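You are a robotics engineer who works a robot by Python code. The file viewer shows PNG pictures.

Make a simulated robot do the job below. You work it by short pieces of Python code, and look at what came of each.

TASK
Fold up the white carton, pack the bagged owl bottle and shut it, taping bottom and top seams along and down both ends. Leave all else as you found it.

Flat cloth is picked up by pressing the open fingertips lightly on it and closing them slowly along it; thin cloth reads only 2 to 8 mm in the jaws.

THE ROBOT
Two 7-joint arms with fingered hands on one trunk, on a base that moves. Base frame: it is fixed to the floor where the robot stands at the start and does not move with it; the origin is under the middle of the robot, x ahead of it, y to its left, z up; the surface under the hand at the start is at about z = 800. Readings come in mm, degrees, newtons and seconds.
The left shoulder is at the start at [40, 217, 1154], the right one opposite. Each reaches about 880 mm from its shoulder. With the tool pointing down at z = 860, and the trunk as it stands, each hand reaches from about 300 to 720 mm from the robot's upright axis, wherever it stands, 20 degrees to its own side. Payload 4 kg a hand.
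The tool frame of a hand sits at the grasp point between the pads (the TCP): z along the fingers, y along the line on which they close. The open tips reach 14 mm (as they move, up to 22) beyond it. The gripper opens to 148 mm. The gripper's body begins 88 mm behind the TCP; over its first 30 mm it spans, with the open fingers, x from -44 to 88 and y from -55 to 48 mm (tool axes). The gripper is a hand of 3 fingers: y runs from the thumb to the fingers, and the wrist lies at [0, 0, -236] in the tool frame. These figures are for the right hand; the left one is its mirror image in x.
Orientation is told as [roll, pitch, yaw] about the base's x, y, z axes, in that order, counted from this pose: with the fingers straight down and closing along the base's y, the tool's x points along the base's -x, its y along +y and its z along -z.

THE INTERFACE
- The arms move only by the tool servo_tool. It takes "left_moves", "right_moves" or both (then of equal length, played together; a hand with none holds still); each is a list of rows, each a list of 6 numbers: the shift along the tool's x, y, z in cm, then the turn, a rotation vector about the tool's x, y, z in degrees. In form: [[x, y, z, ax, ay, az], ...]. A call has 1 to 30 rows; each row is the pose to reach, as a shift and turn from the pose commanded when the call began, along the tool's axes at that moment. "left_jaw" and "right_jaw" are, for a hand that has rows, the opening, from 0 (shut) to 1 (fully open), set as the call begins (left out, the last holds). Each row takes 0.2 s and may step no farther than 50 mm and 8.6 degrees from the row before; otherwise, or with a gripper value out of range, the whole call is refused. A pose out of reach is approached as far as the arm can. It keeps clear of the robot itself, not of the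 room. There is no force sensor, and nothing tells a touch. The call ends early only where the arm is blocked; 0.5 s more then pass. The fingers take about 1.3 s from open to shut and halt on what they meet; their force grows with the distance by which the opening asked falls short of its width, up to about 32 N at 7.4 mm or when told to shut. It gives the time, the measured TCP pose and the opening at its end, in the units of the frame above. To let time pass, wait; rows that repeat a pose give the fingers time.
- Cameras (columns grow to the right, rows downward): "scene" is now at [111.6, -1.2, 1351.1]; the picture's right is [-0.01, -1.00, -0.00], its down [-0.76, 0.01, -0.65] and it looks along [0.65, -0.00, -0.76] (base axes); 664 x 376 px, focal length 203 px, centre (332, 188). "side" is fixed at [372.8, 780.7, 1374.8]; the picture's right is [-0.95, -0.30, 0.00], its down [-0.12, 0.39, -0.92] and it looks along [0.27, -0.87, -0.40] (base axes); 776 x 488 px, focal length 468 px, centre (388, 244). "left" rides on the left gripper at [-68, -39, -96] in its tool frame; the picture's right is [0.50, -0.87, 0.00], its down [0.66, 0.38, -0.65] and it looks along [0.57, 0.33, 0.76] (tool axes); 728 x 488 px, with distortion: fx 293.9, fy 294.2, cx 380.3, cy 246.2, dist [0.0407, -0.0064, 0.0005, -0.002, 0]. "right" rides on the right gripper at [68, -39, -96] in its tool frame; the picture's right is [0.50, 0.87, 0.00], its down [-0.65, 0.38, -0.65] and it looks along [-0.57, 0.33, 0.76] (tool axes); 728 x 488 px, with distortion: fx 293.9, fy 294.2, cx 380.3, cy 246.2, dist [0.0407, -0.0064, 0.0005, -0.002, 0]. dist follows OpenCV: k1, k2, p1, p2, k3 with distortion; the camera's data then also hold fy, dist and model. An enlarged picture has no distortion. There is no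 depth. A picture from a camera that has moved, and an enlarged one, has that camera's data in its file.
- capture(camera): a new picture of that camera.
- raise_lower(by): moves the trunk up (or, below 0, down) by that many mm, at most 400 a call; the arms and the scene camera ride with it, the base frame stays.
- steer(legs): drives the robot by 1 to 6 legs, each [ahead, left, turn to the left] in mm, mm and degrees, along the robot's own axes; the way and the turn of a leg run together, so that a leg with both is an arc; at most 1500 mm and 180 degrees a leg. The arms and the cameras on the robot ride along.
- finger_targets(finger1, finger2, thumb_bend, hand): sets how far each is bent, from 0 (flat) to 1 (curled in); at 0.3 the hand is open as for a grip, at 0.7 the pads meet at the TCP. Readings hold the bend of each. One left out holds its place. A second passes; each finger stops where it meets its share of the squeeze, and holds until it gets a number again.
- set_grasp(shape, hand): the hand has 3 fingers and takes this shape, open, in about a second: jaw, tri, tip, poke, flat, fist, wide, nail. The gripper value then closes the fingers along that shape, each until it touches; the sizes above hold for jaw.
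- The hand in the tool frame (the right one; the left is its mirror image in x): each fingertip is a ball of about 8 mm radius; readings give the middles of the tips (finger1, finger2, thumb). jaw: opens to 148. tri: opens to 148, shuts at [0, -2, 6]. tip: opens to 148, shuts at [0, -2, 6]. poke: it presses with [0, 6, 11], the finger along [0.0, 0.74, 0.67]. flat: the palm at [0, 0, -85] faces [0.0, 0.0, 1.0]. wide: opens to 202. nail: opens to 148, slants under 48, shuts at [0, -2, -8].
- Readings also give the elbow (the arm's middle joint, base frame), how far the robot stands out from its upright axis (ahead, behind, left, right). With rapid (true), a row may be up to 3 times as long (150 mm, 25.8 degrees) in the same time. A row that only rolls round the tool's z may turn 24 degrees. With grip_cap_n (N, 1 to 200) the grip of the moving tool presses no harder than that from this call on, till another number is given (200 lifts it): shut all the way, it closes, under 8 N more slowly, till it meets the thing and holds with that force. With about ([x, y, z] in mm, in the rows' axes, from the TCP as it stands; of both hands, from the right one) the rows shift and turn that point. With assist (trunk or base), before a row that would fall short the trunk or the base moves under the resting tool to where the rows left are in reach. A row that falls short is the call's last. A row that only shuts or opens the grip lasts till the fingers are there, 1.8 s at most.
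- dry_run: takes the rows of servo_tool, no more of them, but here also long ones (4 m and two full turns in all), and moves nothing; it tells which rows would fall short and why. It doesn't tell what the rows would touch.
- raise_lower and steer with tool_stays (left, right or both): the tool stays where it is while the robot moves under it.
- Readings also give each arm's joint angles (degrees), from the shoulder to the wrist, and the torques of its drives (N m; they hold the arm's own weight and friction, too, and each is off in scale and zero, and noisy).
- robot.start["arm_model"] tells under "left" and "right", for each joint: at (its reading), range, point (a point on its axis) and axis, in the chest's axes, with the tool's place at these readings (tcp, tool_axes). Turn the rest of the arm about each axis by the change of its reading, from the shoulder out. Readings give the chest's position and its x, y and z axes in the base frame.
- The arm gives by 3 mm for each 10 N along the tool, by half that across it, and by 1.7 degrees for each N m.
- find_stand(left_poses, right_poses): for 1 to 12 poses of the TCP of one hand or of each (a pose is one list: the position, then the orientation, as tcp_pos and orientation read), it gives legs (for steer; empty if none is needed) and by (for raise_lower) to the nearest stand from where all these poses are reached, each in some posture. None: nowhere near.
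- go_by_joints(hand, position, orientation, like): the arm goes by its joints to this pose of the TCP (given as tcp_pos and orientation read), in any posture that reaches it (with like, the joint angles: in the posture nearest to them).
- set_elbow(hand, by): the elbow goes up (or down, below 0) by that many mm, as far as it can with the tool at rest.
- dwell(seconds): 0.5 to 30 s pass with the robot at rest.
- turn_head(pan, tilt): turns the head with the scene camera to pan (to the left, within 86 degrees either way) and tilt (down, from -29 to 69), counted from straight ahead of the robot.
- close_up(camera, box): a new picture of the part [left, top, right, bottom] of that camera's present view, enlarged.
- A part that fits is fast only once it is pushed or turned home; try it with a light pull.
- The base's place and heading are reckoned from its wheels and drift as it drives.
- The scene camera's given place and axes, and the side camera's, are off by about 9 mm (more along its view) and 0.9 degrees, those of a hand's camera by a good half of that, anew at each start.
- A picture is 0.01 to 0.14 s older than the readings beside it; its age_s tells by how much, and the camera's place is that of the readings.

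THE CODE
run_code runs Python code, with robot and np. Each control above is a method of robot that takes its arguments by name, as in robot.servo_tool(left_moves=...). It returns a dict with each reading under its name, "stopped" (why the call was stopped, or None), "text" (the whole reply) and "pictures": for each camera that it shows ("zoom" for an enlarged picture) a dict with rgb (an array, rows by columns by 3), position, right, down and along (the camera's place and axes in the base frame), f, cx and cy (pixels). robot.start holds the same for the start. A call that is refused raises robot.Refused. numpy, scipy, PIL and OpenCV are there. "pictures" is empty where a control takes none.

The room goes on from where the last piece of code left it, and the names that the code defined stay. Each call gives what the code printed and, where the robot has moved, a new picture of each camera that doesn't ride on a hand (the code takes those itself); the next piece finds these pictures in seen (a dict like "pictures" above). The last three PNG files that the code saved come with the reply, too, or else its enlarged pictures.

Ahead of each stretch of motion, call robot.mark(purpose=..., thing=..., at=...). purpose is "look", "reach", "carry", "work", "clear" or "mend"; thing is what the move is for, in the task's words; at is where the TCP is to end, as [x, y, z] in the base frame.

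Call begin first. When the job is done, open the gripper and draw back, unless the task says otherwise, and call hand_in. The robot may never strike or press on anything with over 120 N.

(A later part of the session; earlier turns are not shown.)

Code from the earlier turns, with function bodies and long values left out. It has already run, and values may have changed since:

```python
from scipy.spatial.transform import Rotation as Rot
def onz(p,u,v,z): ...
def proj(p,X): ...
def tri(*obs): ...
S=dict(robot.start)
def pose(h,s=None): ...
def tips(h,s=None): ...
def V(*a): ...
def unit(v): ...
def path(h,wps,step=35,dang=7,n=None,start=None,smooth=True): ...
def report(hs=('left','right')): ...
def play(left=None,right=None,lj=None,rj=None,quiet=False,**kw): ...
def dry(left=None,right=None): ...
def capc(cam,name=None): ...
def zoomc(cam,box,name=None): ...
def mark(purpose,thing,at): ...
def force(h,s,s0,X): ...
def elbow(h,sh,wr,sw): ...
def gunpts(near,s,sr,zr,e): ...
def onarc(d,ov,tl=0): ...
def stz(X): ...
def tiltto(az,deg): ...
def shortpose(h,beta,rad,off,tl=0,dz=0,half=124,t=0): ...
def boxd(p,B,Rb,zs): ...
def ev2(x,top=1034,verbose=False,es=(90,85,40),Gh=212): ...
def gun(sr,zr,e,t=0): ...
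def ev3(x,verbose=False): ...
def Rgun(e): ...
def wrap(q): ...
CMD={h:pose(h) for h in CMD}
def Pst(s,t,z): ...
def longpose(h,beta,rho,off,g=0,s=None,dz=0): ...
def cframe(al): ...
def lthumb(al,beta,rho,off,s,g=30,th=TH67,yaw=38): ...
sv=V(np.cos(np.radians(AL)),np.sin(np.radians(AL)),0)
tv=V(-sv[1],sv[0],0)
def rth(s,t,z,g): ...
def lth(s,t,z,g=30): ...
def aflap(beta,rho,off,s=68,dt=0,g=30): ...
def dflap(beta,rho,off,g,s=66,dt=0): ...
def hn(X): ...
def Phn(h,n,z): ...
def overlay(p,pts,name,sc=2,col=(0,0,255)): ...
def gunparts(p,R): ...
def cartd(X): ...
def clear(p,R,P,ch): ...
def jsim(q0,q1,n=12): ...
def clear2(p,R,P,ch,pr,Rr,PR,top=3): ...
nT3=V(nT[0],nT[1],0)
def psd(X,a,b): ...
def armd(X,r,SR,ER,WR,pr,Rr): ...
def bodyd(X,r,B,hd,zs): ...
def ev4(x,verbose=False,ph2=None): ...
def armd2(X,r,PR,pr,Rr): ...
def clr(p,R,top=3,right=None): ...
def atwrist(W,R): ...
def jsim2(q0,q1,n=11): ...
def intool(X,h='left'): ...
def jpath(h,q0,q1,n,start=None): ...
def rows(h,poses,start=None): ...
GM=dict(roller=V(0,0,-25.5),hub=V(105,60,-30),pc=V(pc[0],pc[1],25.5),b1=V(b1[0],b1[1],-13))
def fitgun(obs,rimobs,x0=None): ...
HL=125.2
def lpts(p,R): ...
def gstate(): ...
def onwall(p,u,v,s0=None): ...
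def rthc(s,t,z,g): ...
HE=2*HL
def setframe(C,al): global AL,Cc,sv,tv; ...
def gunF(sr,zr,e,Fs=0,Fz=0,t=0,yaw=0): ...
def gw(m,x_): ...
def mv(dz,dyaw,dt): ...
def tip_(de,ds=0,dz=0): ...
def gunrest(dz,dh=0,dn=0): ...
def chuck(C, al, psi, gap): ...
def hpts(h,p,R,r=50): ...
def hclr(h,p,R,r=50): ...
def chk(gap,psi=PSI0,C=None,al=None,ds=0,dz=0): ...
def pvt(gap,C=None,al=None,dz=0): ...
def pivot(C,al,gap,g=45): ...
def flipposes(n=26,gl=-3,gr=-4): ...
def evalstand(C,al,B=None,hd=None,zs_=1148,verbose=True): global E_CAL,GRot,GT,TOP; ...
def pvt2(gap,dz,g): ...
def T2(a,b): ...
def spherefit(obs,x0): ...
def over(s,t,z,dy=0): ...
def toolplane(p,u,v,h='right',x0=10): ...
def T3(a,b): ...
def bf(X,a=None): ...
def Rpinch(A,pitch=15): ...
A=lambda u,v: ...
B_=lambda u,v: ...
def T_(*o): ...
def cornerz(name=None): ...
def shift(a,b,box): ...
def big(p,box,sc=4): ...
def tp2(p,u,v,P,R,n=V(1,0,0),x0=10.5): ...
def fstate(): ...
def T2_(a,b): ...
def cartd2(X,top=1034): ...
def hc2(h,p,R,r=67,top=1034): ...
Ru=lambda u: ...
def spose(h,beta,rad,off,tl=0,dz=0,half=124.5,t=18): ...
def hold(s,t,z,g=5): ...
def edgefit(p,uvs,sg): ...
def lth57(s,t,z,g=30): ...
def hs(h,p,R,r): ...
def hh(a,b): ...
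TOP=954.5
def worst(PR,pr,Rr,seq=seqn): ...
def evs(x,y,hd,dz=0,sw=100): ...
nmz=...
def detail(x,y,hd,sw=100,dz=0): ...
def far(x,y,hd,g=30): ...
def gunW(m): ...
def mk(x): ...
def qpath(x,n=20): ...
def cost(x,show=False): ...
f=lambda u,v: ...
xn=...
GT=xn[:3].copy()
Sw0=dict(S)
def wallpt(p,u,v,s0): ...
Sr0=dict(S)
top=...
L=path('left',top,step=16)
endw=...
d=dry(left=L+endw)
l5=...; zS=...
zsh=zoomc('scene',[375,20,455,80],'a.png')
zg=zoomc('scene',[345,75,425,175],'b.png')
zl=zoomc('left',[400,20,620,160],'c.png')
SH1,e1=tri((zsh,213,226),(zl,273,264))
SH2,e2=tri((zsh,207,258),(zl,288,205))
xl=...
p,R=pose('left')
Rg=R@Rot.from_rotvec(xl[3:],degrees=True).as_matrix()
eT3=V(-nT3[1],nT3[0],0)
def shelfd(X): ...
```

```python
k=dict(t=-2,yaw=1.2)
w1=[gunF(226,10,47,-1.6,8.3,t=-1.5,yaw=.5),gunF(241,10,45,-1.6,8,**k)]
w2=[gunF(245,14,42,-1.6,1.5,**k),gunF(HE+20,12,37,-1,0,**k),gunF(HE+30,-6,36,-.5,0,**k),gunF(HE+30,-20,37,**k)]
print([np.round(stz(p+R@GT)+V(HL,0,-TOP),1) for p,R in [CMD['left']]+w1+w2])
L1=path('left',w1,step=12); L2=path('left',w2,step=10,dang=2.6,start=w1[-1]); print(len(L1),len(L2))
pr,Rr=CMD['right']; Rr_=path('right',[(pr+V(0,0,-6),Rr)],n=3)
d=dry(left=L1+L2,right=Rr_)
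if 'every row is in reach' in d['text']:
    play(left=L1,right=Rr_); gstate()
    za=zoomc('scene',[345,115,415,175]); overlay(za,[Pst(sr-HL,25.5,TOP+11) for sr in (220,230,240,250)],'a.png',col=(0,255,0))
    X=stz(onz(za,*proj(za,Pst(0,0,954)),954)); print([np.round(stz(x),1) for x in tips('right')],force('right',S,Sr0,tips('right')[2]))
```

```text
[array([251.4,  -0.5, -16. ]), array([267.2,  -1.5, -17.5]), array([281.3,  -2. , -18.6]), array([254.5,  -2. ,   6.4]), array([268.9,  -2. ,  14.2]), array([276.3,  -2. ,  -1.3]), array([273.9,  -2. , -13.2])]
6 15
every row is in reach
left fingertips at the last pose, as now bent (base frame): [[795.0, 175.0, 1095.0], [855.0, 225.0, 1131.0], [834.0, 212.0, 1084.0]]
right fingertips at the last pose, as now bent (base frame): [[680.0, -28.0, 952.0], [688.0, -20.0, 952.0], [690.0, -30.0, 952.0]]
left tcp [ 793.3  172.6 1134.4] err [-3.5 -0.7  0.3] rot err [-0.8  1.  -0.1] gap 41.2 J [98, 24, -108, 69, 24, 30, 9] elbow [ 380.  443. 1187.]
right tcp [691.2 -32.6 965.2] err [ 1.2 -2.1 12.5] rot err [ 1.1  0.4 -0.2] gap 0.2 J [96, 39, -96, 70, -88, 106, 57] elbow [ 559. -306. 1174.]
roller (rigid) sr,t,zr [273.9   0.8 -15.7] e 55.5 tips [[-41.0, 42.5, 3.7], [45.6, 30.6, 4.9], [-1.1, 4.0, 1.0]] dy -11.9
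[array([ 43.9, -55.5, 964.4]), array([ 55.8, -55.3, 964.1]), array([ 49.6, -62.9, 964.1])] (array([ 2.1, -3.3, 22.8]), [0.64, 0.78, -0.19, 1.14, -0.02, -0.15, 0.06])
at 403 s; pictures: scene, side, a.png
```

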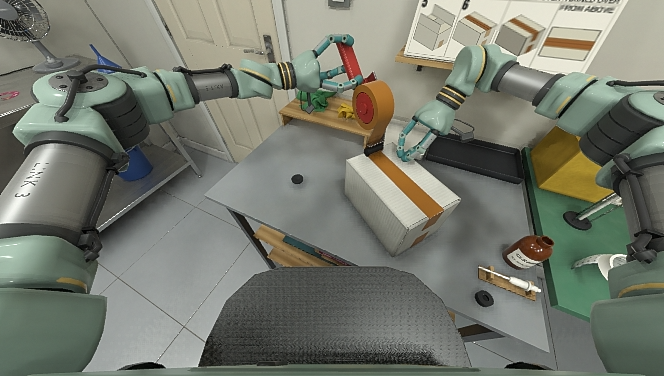

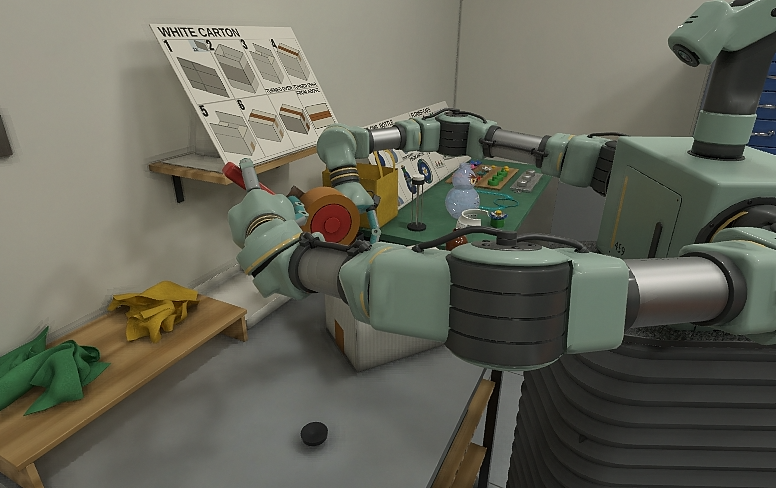

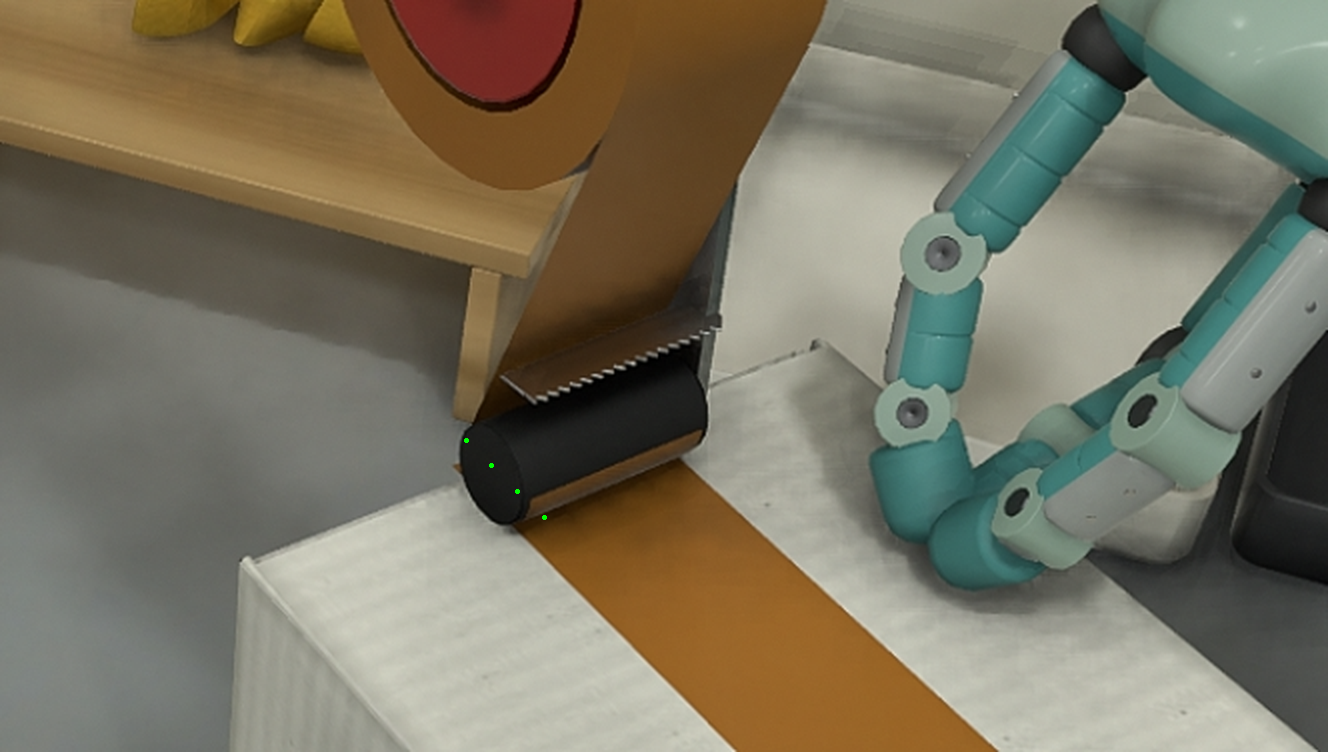

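```python
mark('work','tape gun down the far end',gunF(HE+13,-62,37,6.3)[0])
play(left=L2); gstate()
zg=zoomc('scene',[335,90,415,180],'a.png'); l5=capc('left','b.png'); zS=zoomc('side',[270,170,400,300],'c.png')
```

```text
left tcp [ 835.5  213.8 1081.3] err [-1.7 -2.2 -0.8] rot err [ 0.1 -0.1 -0.3] gap 39.4 J [91, 16, -114, 44, 21, 52, 22] elbow [ 408.  403. 1144.]
roller (rigid) sr,t,zr [271.4  -1.4 -14.4] e 34.8 tips [[-46.1, 32.8, 4.6], [41.2, 38.1, 5.2], [0.1, 1.7, 0.5]] dy 5.3
at 407 s; pictures: scene, side, a.png, b.png, c.png
```

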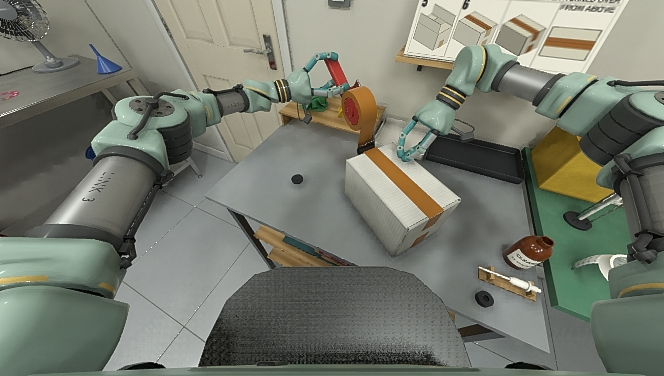

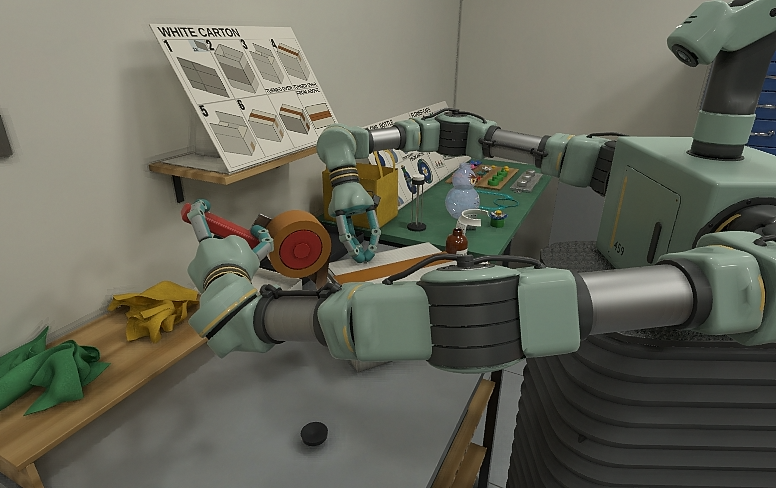

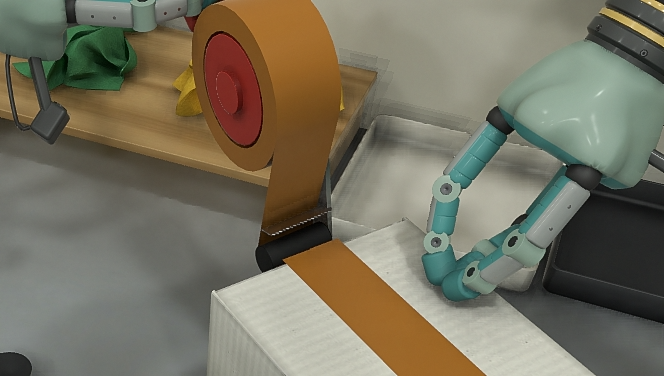

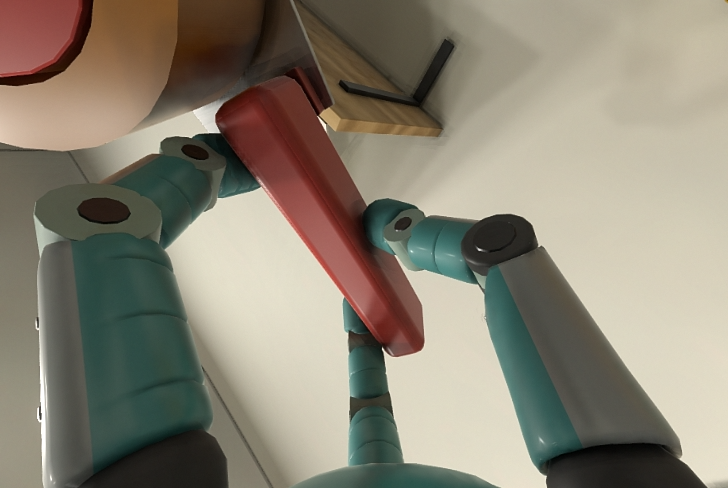

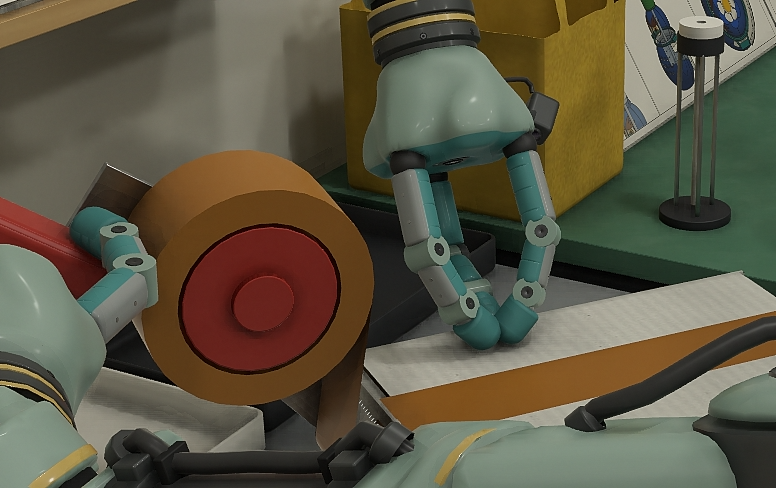

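```python
xf=fitgun([(zg,'roller',263,259,1),(zg,'hub',226,93,1),(zS,'hub',264,303,1),(l5,'pc',331,104,1),(l5,'b1',404,355,.6)],[(zg,193,50),(zg,250,171),(zg,277,110),(zS,373,280),(zS,245,405),(zS,275,190),(l5,60,151),(l5,177,60)],x0=xn)
p,R=pose('left'); print('roller',np.round(stz(p+R@xf[:3])+V(HL,0,-TOP),1))
Rg=R@Rot.from_rotvec(xf[3:],degrees=True).as_matrix(); eA=np.degrees(np.arctan2(Rg[2,0],Rg[:,0]@sv)); print('e',eA,'axis',np.round([Rg[:,2]@sv,Rg[:,2]@tv,Rg[2,2]],3))
print('far corners',[np.round(stz(onz(zg,u,v,952))+V(HL,0,0),1) for u,v in [(211,292),(408,219),(287,264)]],np.round(stz(onz(zS,364,350,952))+V(HL,0,0),1))
print('tape end',[np.round(stz(onz(zg,u,v,955))+V(HL,0,0),1) for u,v in [(283,261),(337,240)]])
def gw(m,x_): return p+R@(x_[:3]+Rot.from_rotvec(x_[3:],degrees=True).as_matrix()@m)
print('blade',[np.round(stz(gw(V(11.7,25.4,w_),xf))+V(HL,0,-TOP),1) for w_ in (-25,25)])
```

```text
[-222.6  -32.    23.1   -0.5    4.6    5.2] [-0.7 -0.6 -0.9  0.   0.2  0.1  0.3  0.3 -0.3  0.8  0.6 -0.  -0.2 -0.4
  0.2  0.5  0.4  0.6  0.4  0.2  0.6  0.7  0.5 -0.4  0.9  0.3]
roller [277.   -2.8 -17.1]
e 36.72669736249636 axis [-0.  -1.   0.1]
far corners [array([252.3,  83.7, 952. ]), array([250.2, -83.8, 952. ]), array([251.4,  22.5, 952. ])] [239.3 -83.8 952. ]
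tape end [array([252.6,  25.4, 955. ]), array([253. , -21.1, 955. ])]
blade [array([272.1,  24.1,   8.5]), array([270.3, -25.8,  11.8])]
at 407 s; pictures: none, as the robot has not moved
```

```python
GT=xf[:3].copy(); GRot=Rot.from_rotvec(xf[3:],degrees=True).as_matrix(); E_CAL=eA
CMD['left']=(CMD['left'][0]+V(-1.2,-1.5,-.5),CMD['left'][1])
WALL=263.3; k=dict(t=-0.5,yaw=0.3)
w=[gunF(WALL+5,-15,37,**k),gunF(WALL,-15,37,Fs=1.5,**k),gunF(WALL,-14,37,Fs=6.5,**k)]
print([np.round(stz(p+R@GT)+V(HL,0,-TOP),1) for p,R in [CMD['left']]+w],[[c for c in clr(*g_,3) if c[0]!='cart'][0] for g_ in w])
L=path('left',w,step=7,dang=2.2,smooth=False); print(len(L))
Sw1=dict(S)
play(left=L); gstate(); F_,e_=force('left',S,Sw1,pose('left')[0]+pose('left')[1]@GT); print(round(F_@sv,1),round(F_@tv,1),round(F_[2],1),e_)
zg=zoomc('scene',[335,90,415,180],'a.png'); l5=capc('left','b.png'); zS=zoomc('side',[270,170,400,300],'c.png')
```

```text
[array([277.5,  -3.6, -16.4]), array([268.3,  -0.5, -15. ]), array([255.9,  -0.5,  -8.3]), array([233.1,  -0.5,  16.8])] [('hand', 39), ('hand', 29), ('hand', 9)]
9
left tcp [ 821.1  200.4 1084.8] err [0.8 1.8 1.9] rot err [ 0.8 -0.9  0.2] gap 36.8 J [95, 21, -114, 58, 28, 39, 31] elbow [ 395.  428. 1168.]
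roller (rigid) sr,t,zr [237.4  -0.7  14.6] e 27.9 tips [[-42.1, 25.4, 5.2], [35.1, 43.6, 3.1], [0.2, -2.2, 3.5]] dy 18.2
4.1 0.2 0.1 [-0.8, -1.0, 0.85, -1.22, -0.28, 0.13, 0.08]
at 409 s; pictures: scene, side, a.png, b.png, c.png
```

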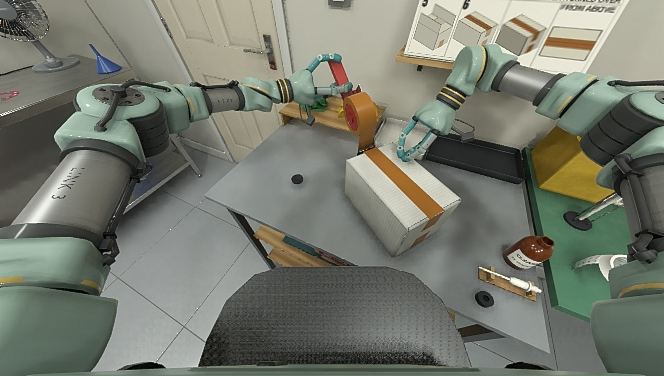

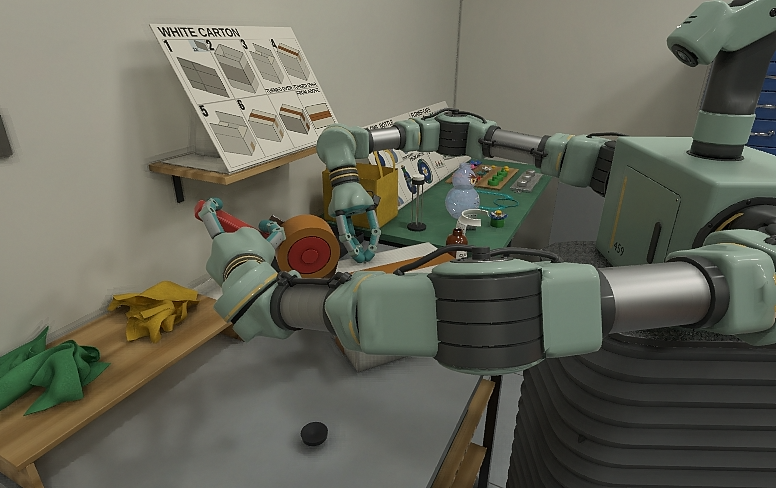

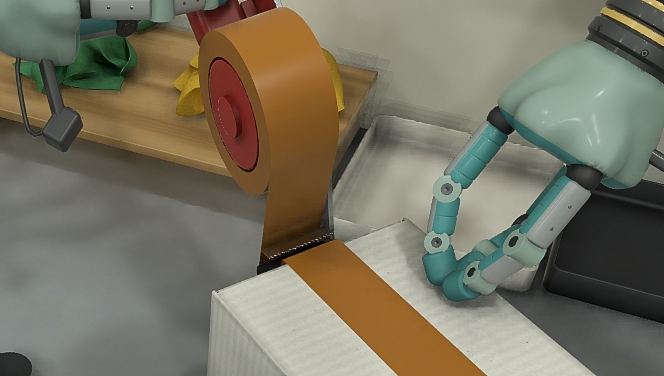

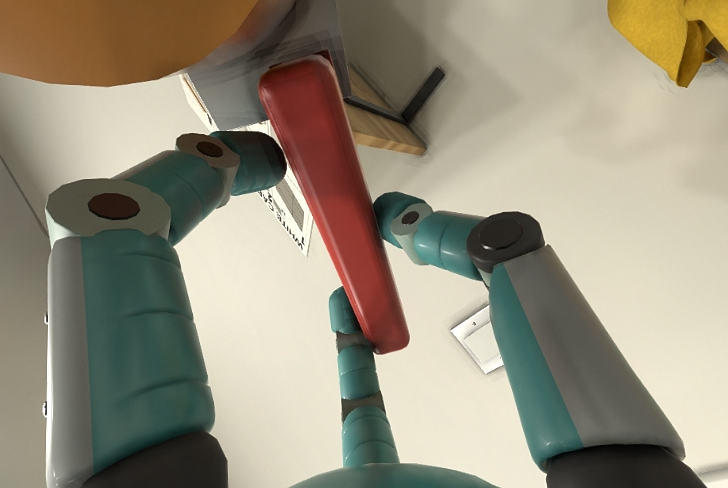

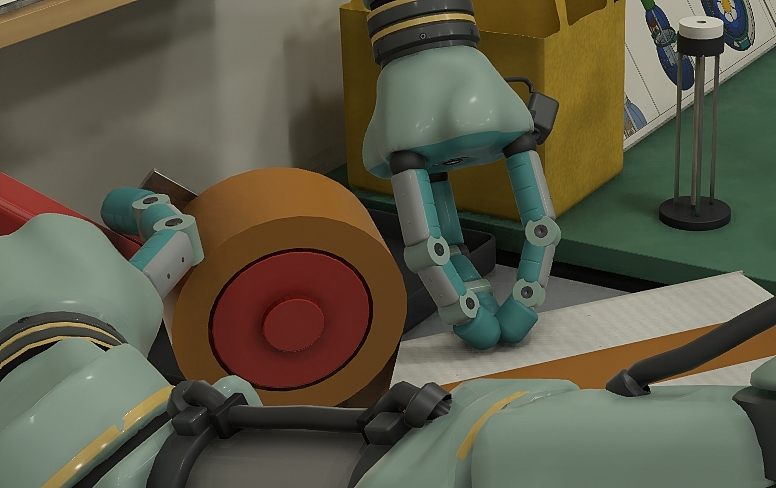

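```python
x2=fitgun([(zg,'hub',227,116,1),(zS,'hub',294,326,1),(l5,'pc',351,97,1),(l5,'b1',393,351,.5)],[(zg,199,70),(zg,252,194),(zg,270,150),(zS,406,300),(zS,310,216),(zS,173,330),(l5,90,85),(l5,230,30)],x0=xf)
p,R=pose('left'); print('roller',np.round(stz(p+R@x2[:3])+V(HL,0,-TOP),1))
Rg=R@Rot.from_rotvec(x2[3:],degrees=True).as_matrix(); print('e',np.degrees(np.arctan2(Rg[2,0],Rg[:,0]@sv)),'axis',np.round([Rg[:,2]@sv,Rg[:,2]@tv,Rg[2,2]],3))
print('blade',[np.round(stz(gw(V(11.7,25.4,w_),x2))+V(HL,0,-TOP),1) for w_ in (-25,25)])
print('roller ends',[np.round(stz(gw(V(0,0,w_),x2))+V(HL,0,-TOP),1) for w_ in (-25,25)])
zg2=zoomc('scene',[350,125,395,165]); overlay(zg2,[gw(V(11.7,25.4,w_),x2) for w_ in (-25,0,25)]+[gw(GM['roller'],x2)],'a.png',col=(0,255,0))
```

```text
[-212.   -79.8   24.7  -12.     2.    16.5] [-0.6 -0.1 -1.   0.  -0.3  0.5  0.  -0.1 -0.3 -0.6  0.3  0.7  1.   0.2
  0.8  0.7  0.5  0.7  0.8  0.7 -1.4 -1.3  0.1]
roller [265.5  -2.3 -25.5]
e 38.79887073196773 axis [-0.1 -1.   0.2]
blade [array([262.4,  27.3,  -2.7]), array([255.7, -21.6,   5.1])]
roller ends [array([268.8,  22.2, -29.4]), array([262.1, -26.8, -21.6])]
at 409 s; pictures: a.png
```

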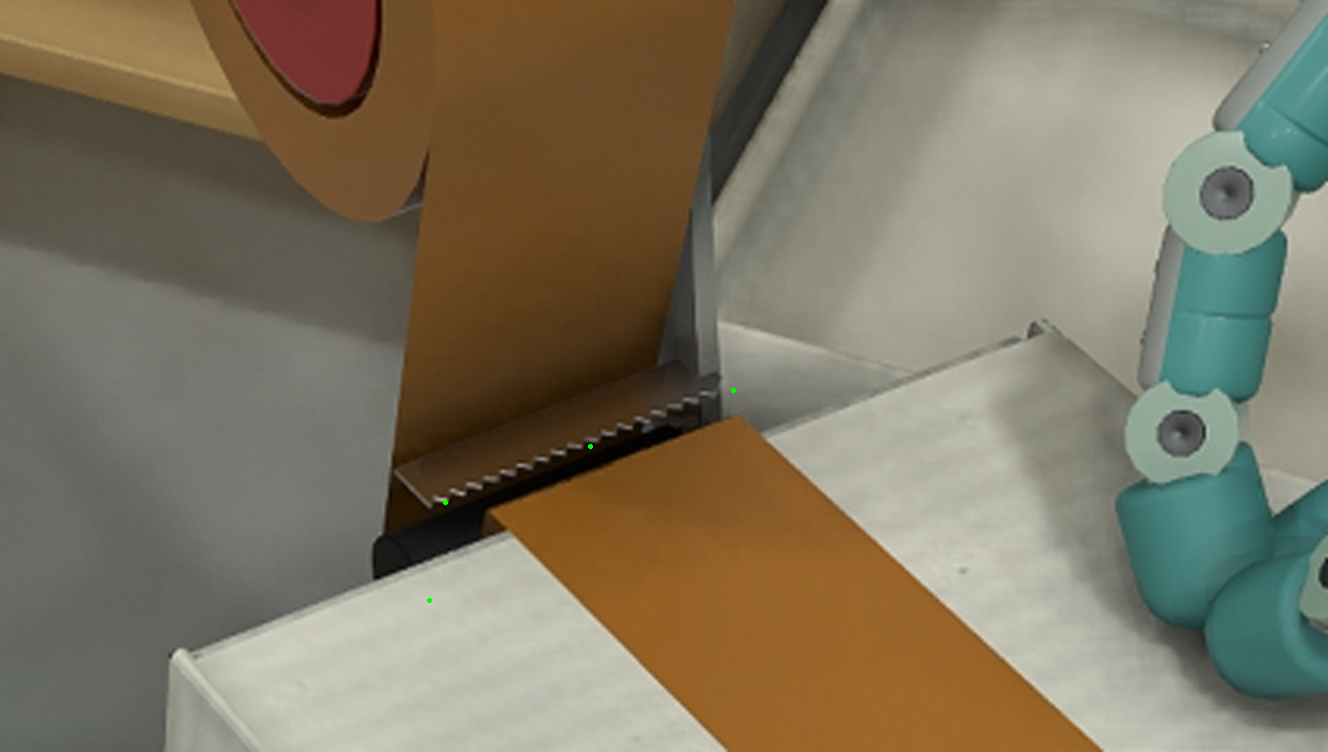

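```python
a_=Rg[:,2]; rv_=np.cross(a_,-tv); rv_=rv_/np.linalg.norm(rv_)*np.arcsin(np.linalg.norm(rv_)); print(np.degrees(np.linalg.norm(rv_)),unit(rv_)@Rg[:,0])
p0,R0_=CMD['left']; roc=p+R@x2[:3]
def mv2(u,dz,dt=0,ds=0):
    Q=Rot.from_rotvec(rv_*u).as_matrix(); return (roc+Q@(p0-roc)+V(0,0,dz)+dt*tv+ds*sv,Q@R0_)
w=[mv2(.9,10,1.5,-2.2)]
L=path('left',w,dang=2.6,step=8); print(len(L))
d=dry(left=L+[mv2(.9,-40,1.5,-2.2)])
if 'every row is in reach' in d['text']:
    play(left=L); gstate()
    zg=zoomc('scene',[335,90,415,180],'a.png'); l5=capc('left','b.png'); zS=zoomc('side',[270,170,400,300],'c.png')
```

```text
11.95209150587344 0.9994040397384241
6
every row is in reach
left fingertips at the last pose, as now bent (base frame): [[790.0, 155.0, 1051.0], [839.0, 201.0, 1095.0], [821.0, 194.0, 1041.0]]
left tcp [ 819.1  198.6 1092.9] err [ 0.6  2.5 -1. ] rot err [ 0.7 -0.7 -0.1] gap 37.0 J [102, 23, -117, 69, 33, 20, 39] elbow [ 384.  436. 1210.]
roller (rigid) sr,t,zr [235.5  -7.5  22.1] e 27.9 tips [[-42.1, 25.4, 5.2], [35.1, 43.6, 3.1], [0.2, -2.2, 3.5]] dy 18.2
at 411 s; pictures: scene, side, a.png, b.png, c.png
```

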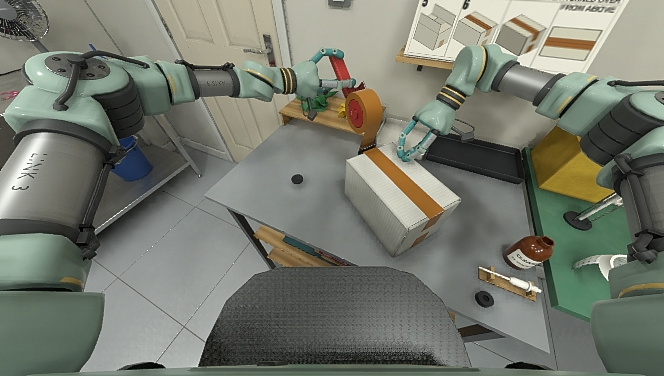

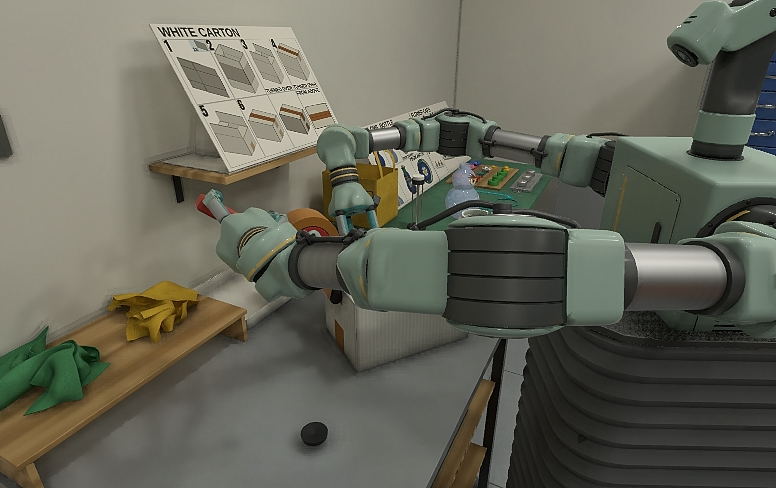

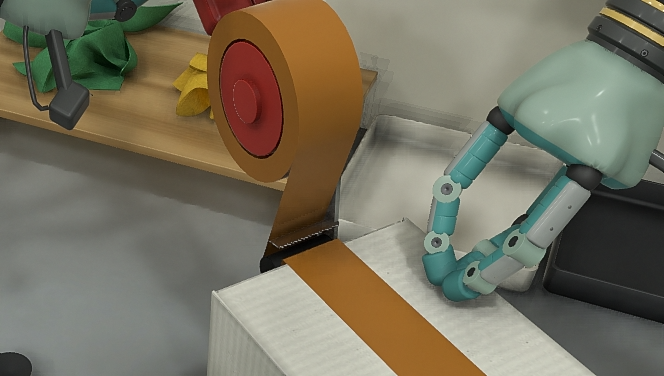

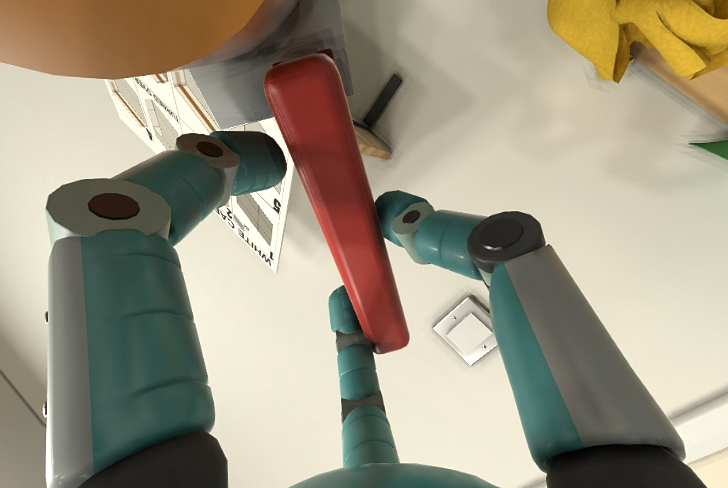

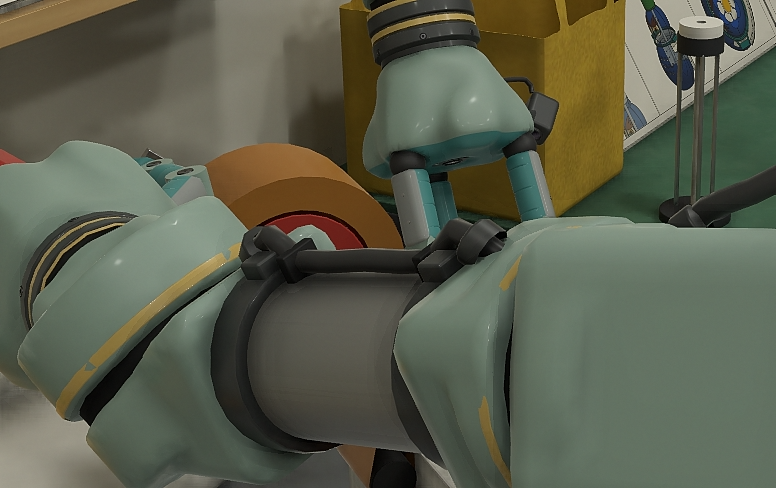

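```python
zS=zoomc('side',[310,270,380,350],'c.png')
x2=fitgun([(zg,'hub',243,102,1),(l5,'pc',354,96,1),(l5,'b1',393,351,.5)],[(zg,208,50),(zg,268,182),(zg,298,120),(l5,100,78),(l5,235,25)],x0=x2)
p,R=pose('left'); print('roller',np.round(stz(p+R@x2[:3])+V(HL,0,-TOP),1))
Rg=R@Rot.from_rotvec(x2[3:],degrees=True).as_matrix(); print('e',np.degrees(np.arctan2(Rg[2,0],Rg[:,0]@sv)),'axis',np.round(V(Rg[:,2]@sv,Rg[:,2]@tv,Rg[2,2])*100))
print('blade',[np.round(stz(gw(V(11.7,25.4,w_),x2))+V(HL,0,-TOP),1) for w_ in (-25,25)])
print('roller ends',[np.round(stz(gw(V(0,0,w_),x2))+V(HL,0,-TOP),1) for w_ in (-25,25)],proj(zS,gw(GM['roller'],x2)))
zg2=zoomc('scene',[350,125,395,165]); overlay(zg2,[gw(V(11.7,25.4,w_),x2) for w_ in (-25,0,25)]+[gw(GM['roller'],x2)],'a.png',col=(0,255,0))
```

```text
[-211.4  -79.5   25.6  -13.1    1.9   17.1] [ 0.2 -0.1  0.4 -0.1 -0.2 -0.5 -0.4  0.4  0.5  0.8  0.1  0.6  1.1  1.
 -1.5 -0.7  0.1]
roller [263.5  -1.1 -17.4]
e 39.024356350788786 axis [  -3. -100.    3.]
blade [array([257.3,  24.9,   8.9]), array([255.9, -25. ,  10.4])]
roller ends [array([264.2,  23.9, -18.2]), array([262.8, -26.1, -16.6])] [340.3 164.9]
at 411 s; pictures: c.png, a.png
```

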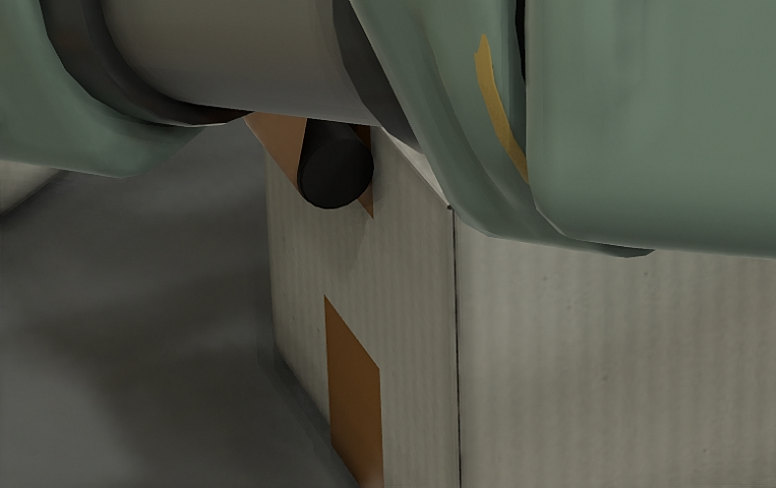

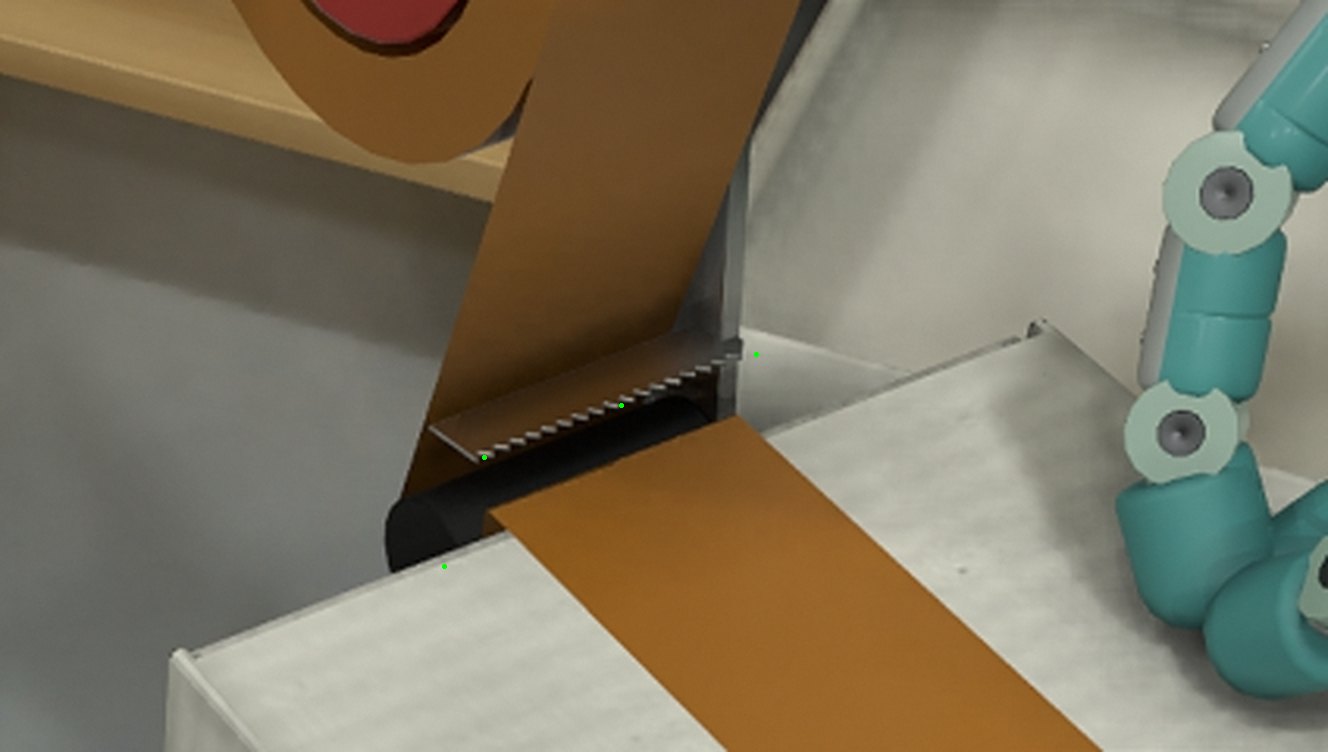

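```python
p0,R0_=CMD['left']
L=path('left',[(p0+V(0,0,-50)+1*tv,R0_)],n=8)
play(left=L); gstate(); F_,e_=force('left',S,Sw1,pose('left')[0]+pose('left')[1]@x2[:3]); print(round(F_@sv,1),round(F_@tv,1),round(F_[2],1),e_)
zg=zoomc('scene',[335,90,415,180],'a.png'); l5=capc('left','b.png'); zS=zoomc('side',[300,260,390,360],'c.png')
p,R=pose('left'); print('roller',np.round(stz(p+R@x2[:3])+V(HL,0,-TOP),1))
```

```text
left tcp [ 818.4  198.8 1044.4] err [0.6 2.  0.5] rot err [ 0.6 -0.6 -0.1] gap 37.1 J [95, 23, -113, 68, 32, 20, 34] elbow [ 385.  438. 1169.]
roller (rigid) sr,t,zr [234.9  -6.8 -26.1] e 27.8 tips [[-42.1, 25.4, 5.2], [35.1, 43.6, 3.1], [0.2, -2.2, 3.5]] dy 18.2
3.7 -0.1 0.8 [-0.8, 0.01, 2.15, -0.1, -0.53, 0.04, 0.08]
roller [262.9  -0.5 -65.6]
at 413 s; pictures: scene, side, a.png, b.png, c.png
```

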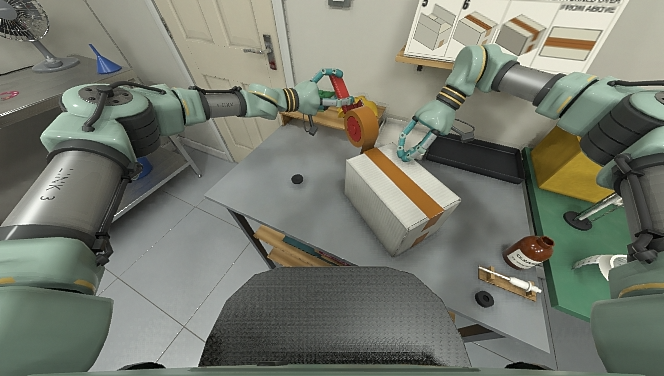

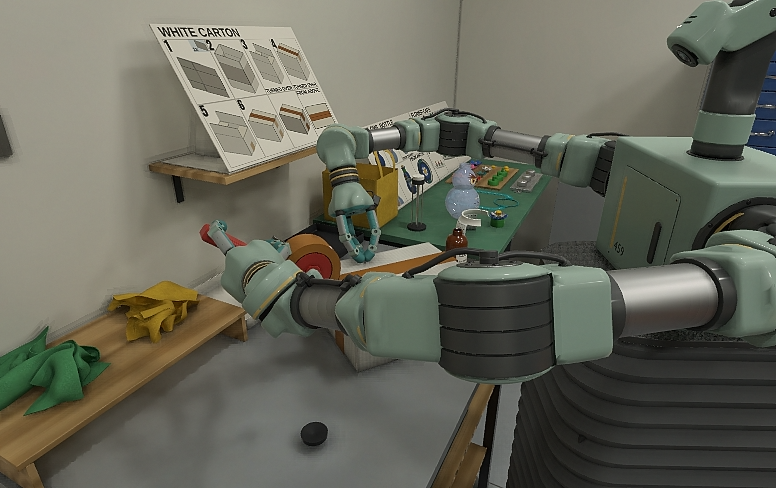

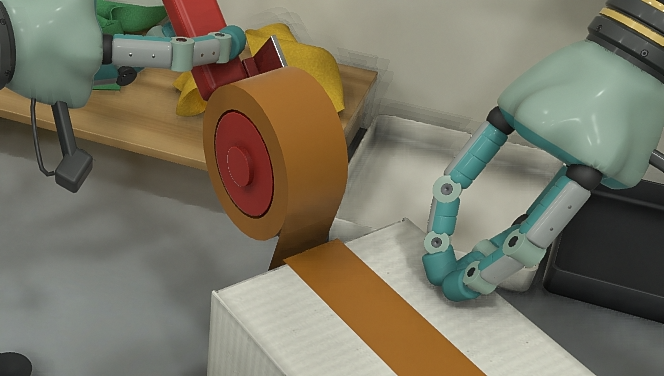

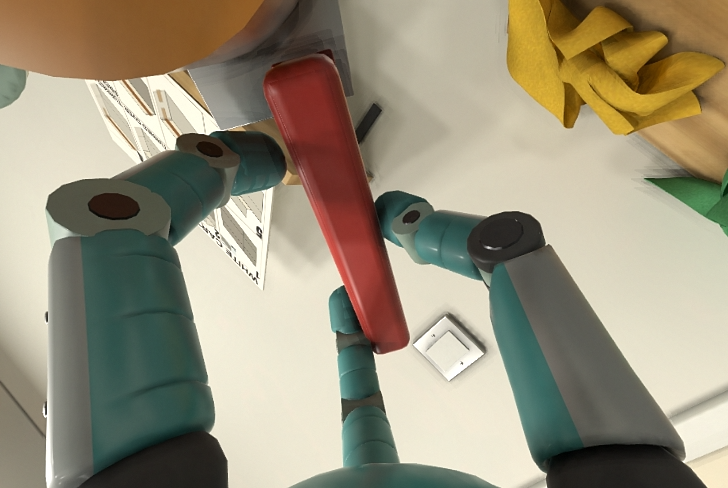

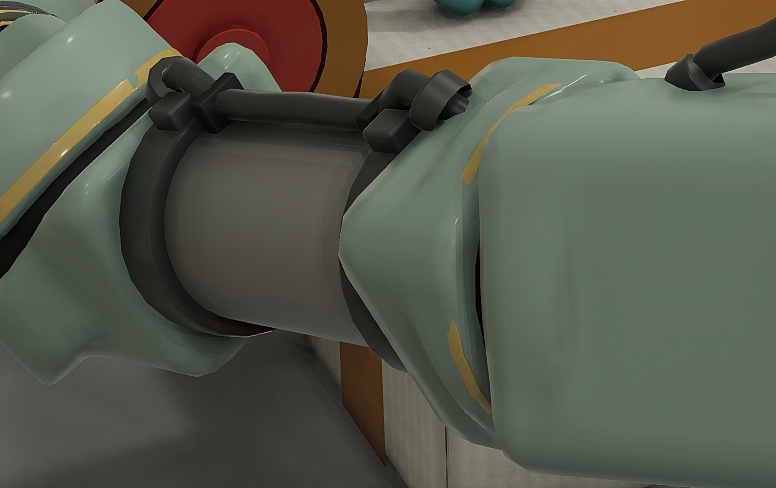

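```python
p0,R0_=CMD['left']; ro=pose('left')[0]+pose('left')[1]@x2[:3]
L=path('left',[tip_(7),tip_(14,1),tip_(20,3)],step=14,dang=3.5); print(len(L))
d=dry(left=L)
if 'every row is in reach' in d['text']:
    mark('work','tape gun cutting the tape',L[-1][0])
    play(left=L); gstate(); F_,e_=force('left',S,Sw1,pose('left')[0]+pose('left')[1]@x2[:3]); print(round(F_@sv,1),round(F_@tv,1),round(F_[2],1),e_)
    zS=zoomc('side',[290,230,400,360],'c.png'); zg=zoomc('scene',[335,90,415,180],'a.png'); l5=capc('left','b.png')
```

```text
8
every row is in reach
left fingertips at the last pose, as now bent (base frame): [[747.0, 113.0, 1080.0], [783.0, 145.0, 1144.0], [779.0, 153.0, 1088.0]]
left tcp [ 778.1  159.5 1095.6] err [2.4 5.2 5.1] rot err [ 0.8 -0.9  0.2] gap 37.0 J [93, 29, -98, 88, 28, -6, 25] elbow [ 365.  468. 1159.]
roller (rigid) sr,t,zr [231.   -6.6 -34.8] e 48.1 tips [[-42.1, 25.4, 5.2], [36.1, 43.1, 2.6], [0.6, -3.2, 3.7]] dy 17.7
7.2 7.1 12.0 [-1.81, 1.3, 2.9, 2.82, -1.18, 0.3, -0.09]
at 415 s; pictures: scene, side, c.png, a.png, b.png
```

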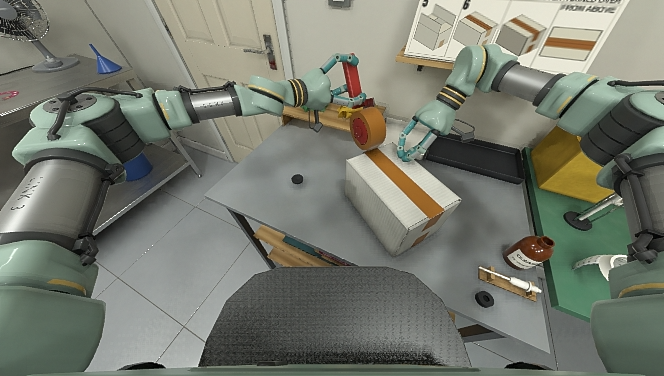

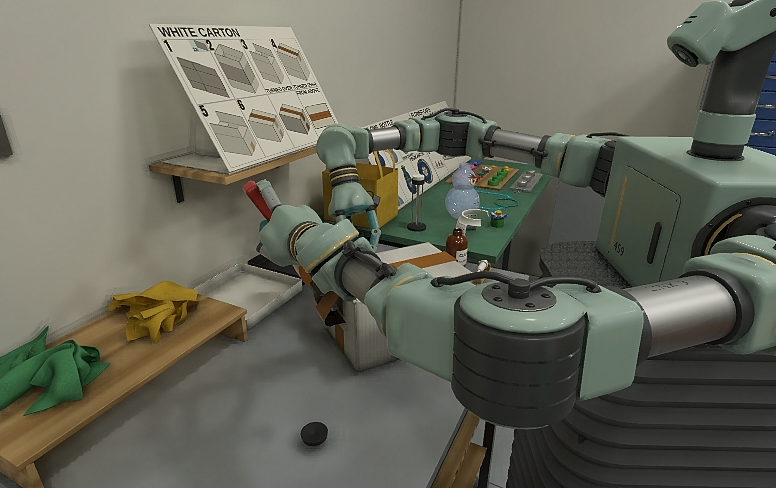

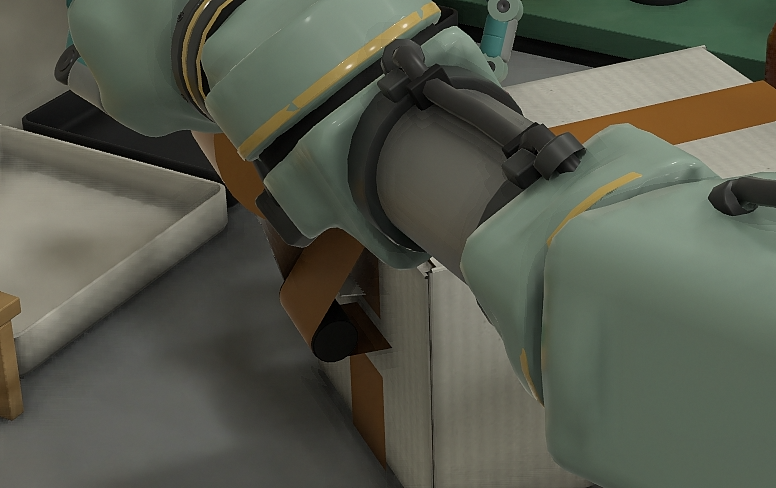

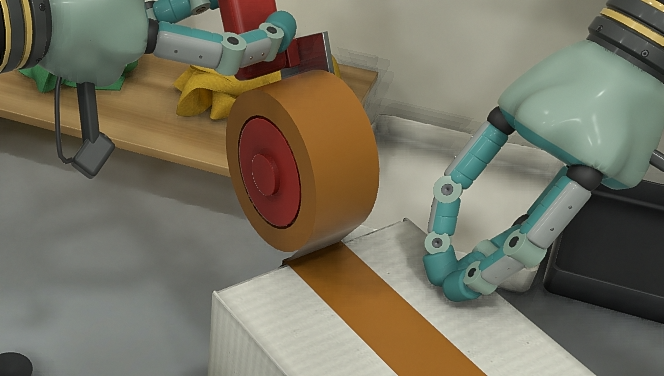

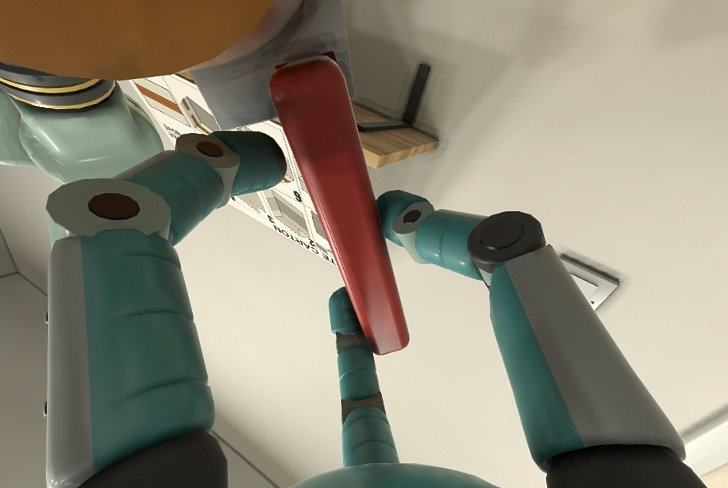

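```python
zS=zoomc('side',[315,288,365,338],'c.png'); zg2=zoomc('scene',[350,125,395,165],'a.png')
x3=fitgun([(zg,'hub',260,175,1),(l5,'pc',356,95,1),(l5,'b1',393,352,.5),(zS,'roller',307,349,0.0)],[(zg,226,135),(zg,288,251),(zg,314,190),(l5,100,79),(l5,235,25)],x0=x2)
p,R=pose('left'); print('roller',np.round(stz(p+R@x3[:3])+V(HL,0,-TOP),1),proj(zS,gw(GM['roller'],x3)))
Rg=R@Rot.from_rotvec(x3[3:],degrees=True).as_matrix(); print('e',np.degrees(np.arctan2(Rg[2,0],Rg[:,0]@sv)),'axis',np.round(V(Rg[:,2]@sv,Rg[:,2]@tv,Rg[2,2])*100))
print('blade',[np.round(stz(gw(V(11.7,25.4,w_),x3))+V(HL,0,-TOP),1) for w_ in (-25,25)],'hub',np.round(stz(gw(V(105,60,0),x3))+V(HL,0,-TOP),1))
```

```text
[-209.1  -83.2   21.2  -12.4    1.    17.3] [-0.2 -0.5 -0.3 -0.   0.   0.2 -0.2 -0.2  0.1 -0.  -0.   0.   0.4  0.9
  0.1  1.4  1.3 -0.9 -1.3  0.1]
roller [274.4   4.9 -62.7] [326.6 318.8]
e 59.437558986674794 axis [  -3. -100.    0.]
blade [array([259.4,  30.5, -39.7]), array([257.7, -19.5, -39.7])] hub [276.2   5.   58.2]
at 415 s; pictures: c.png, a.png
```

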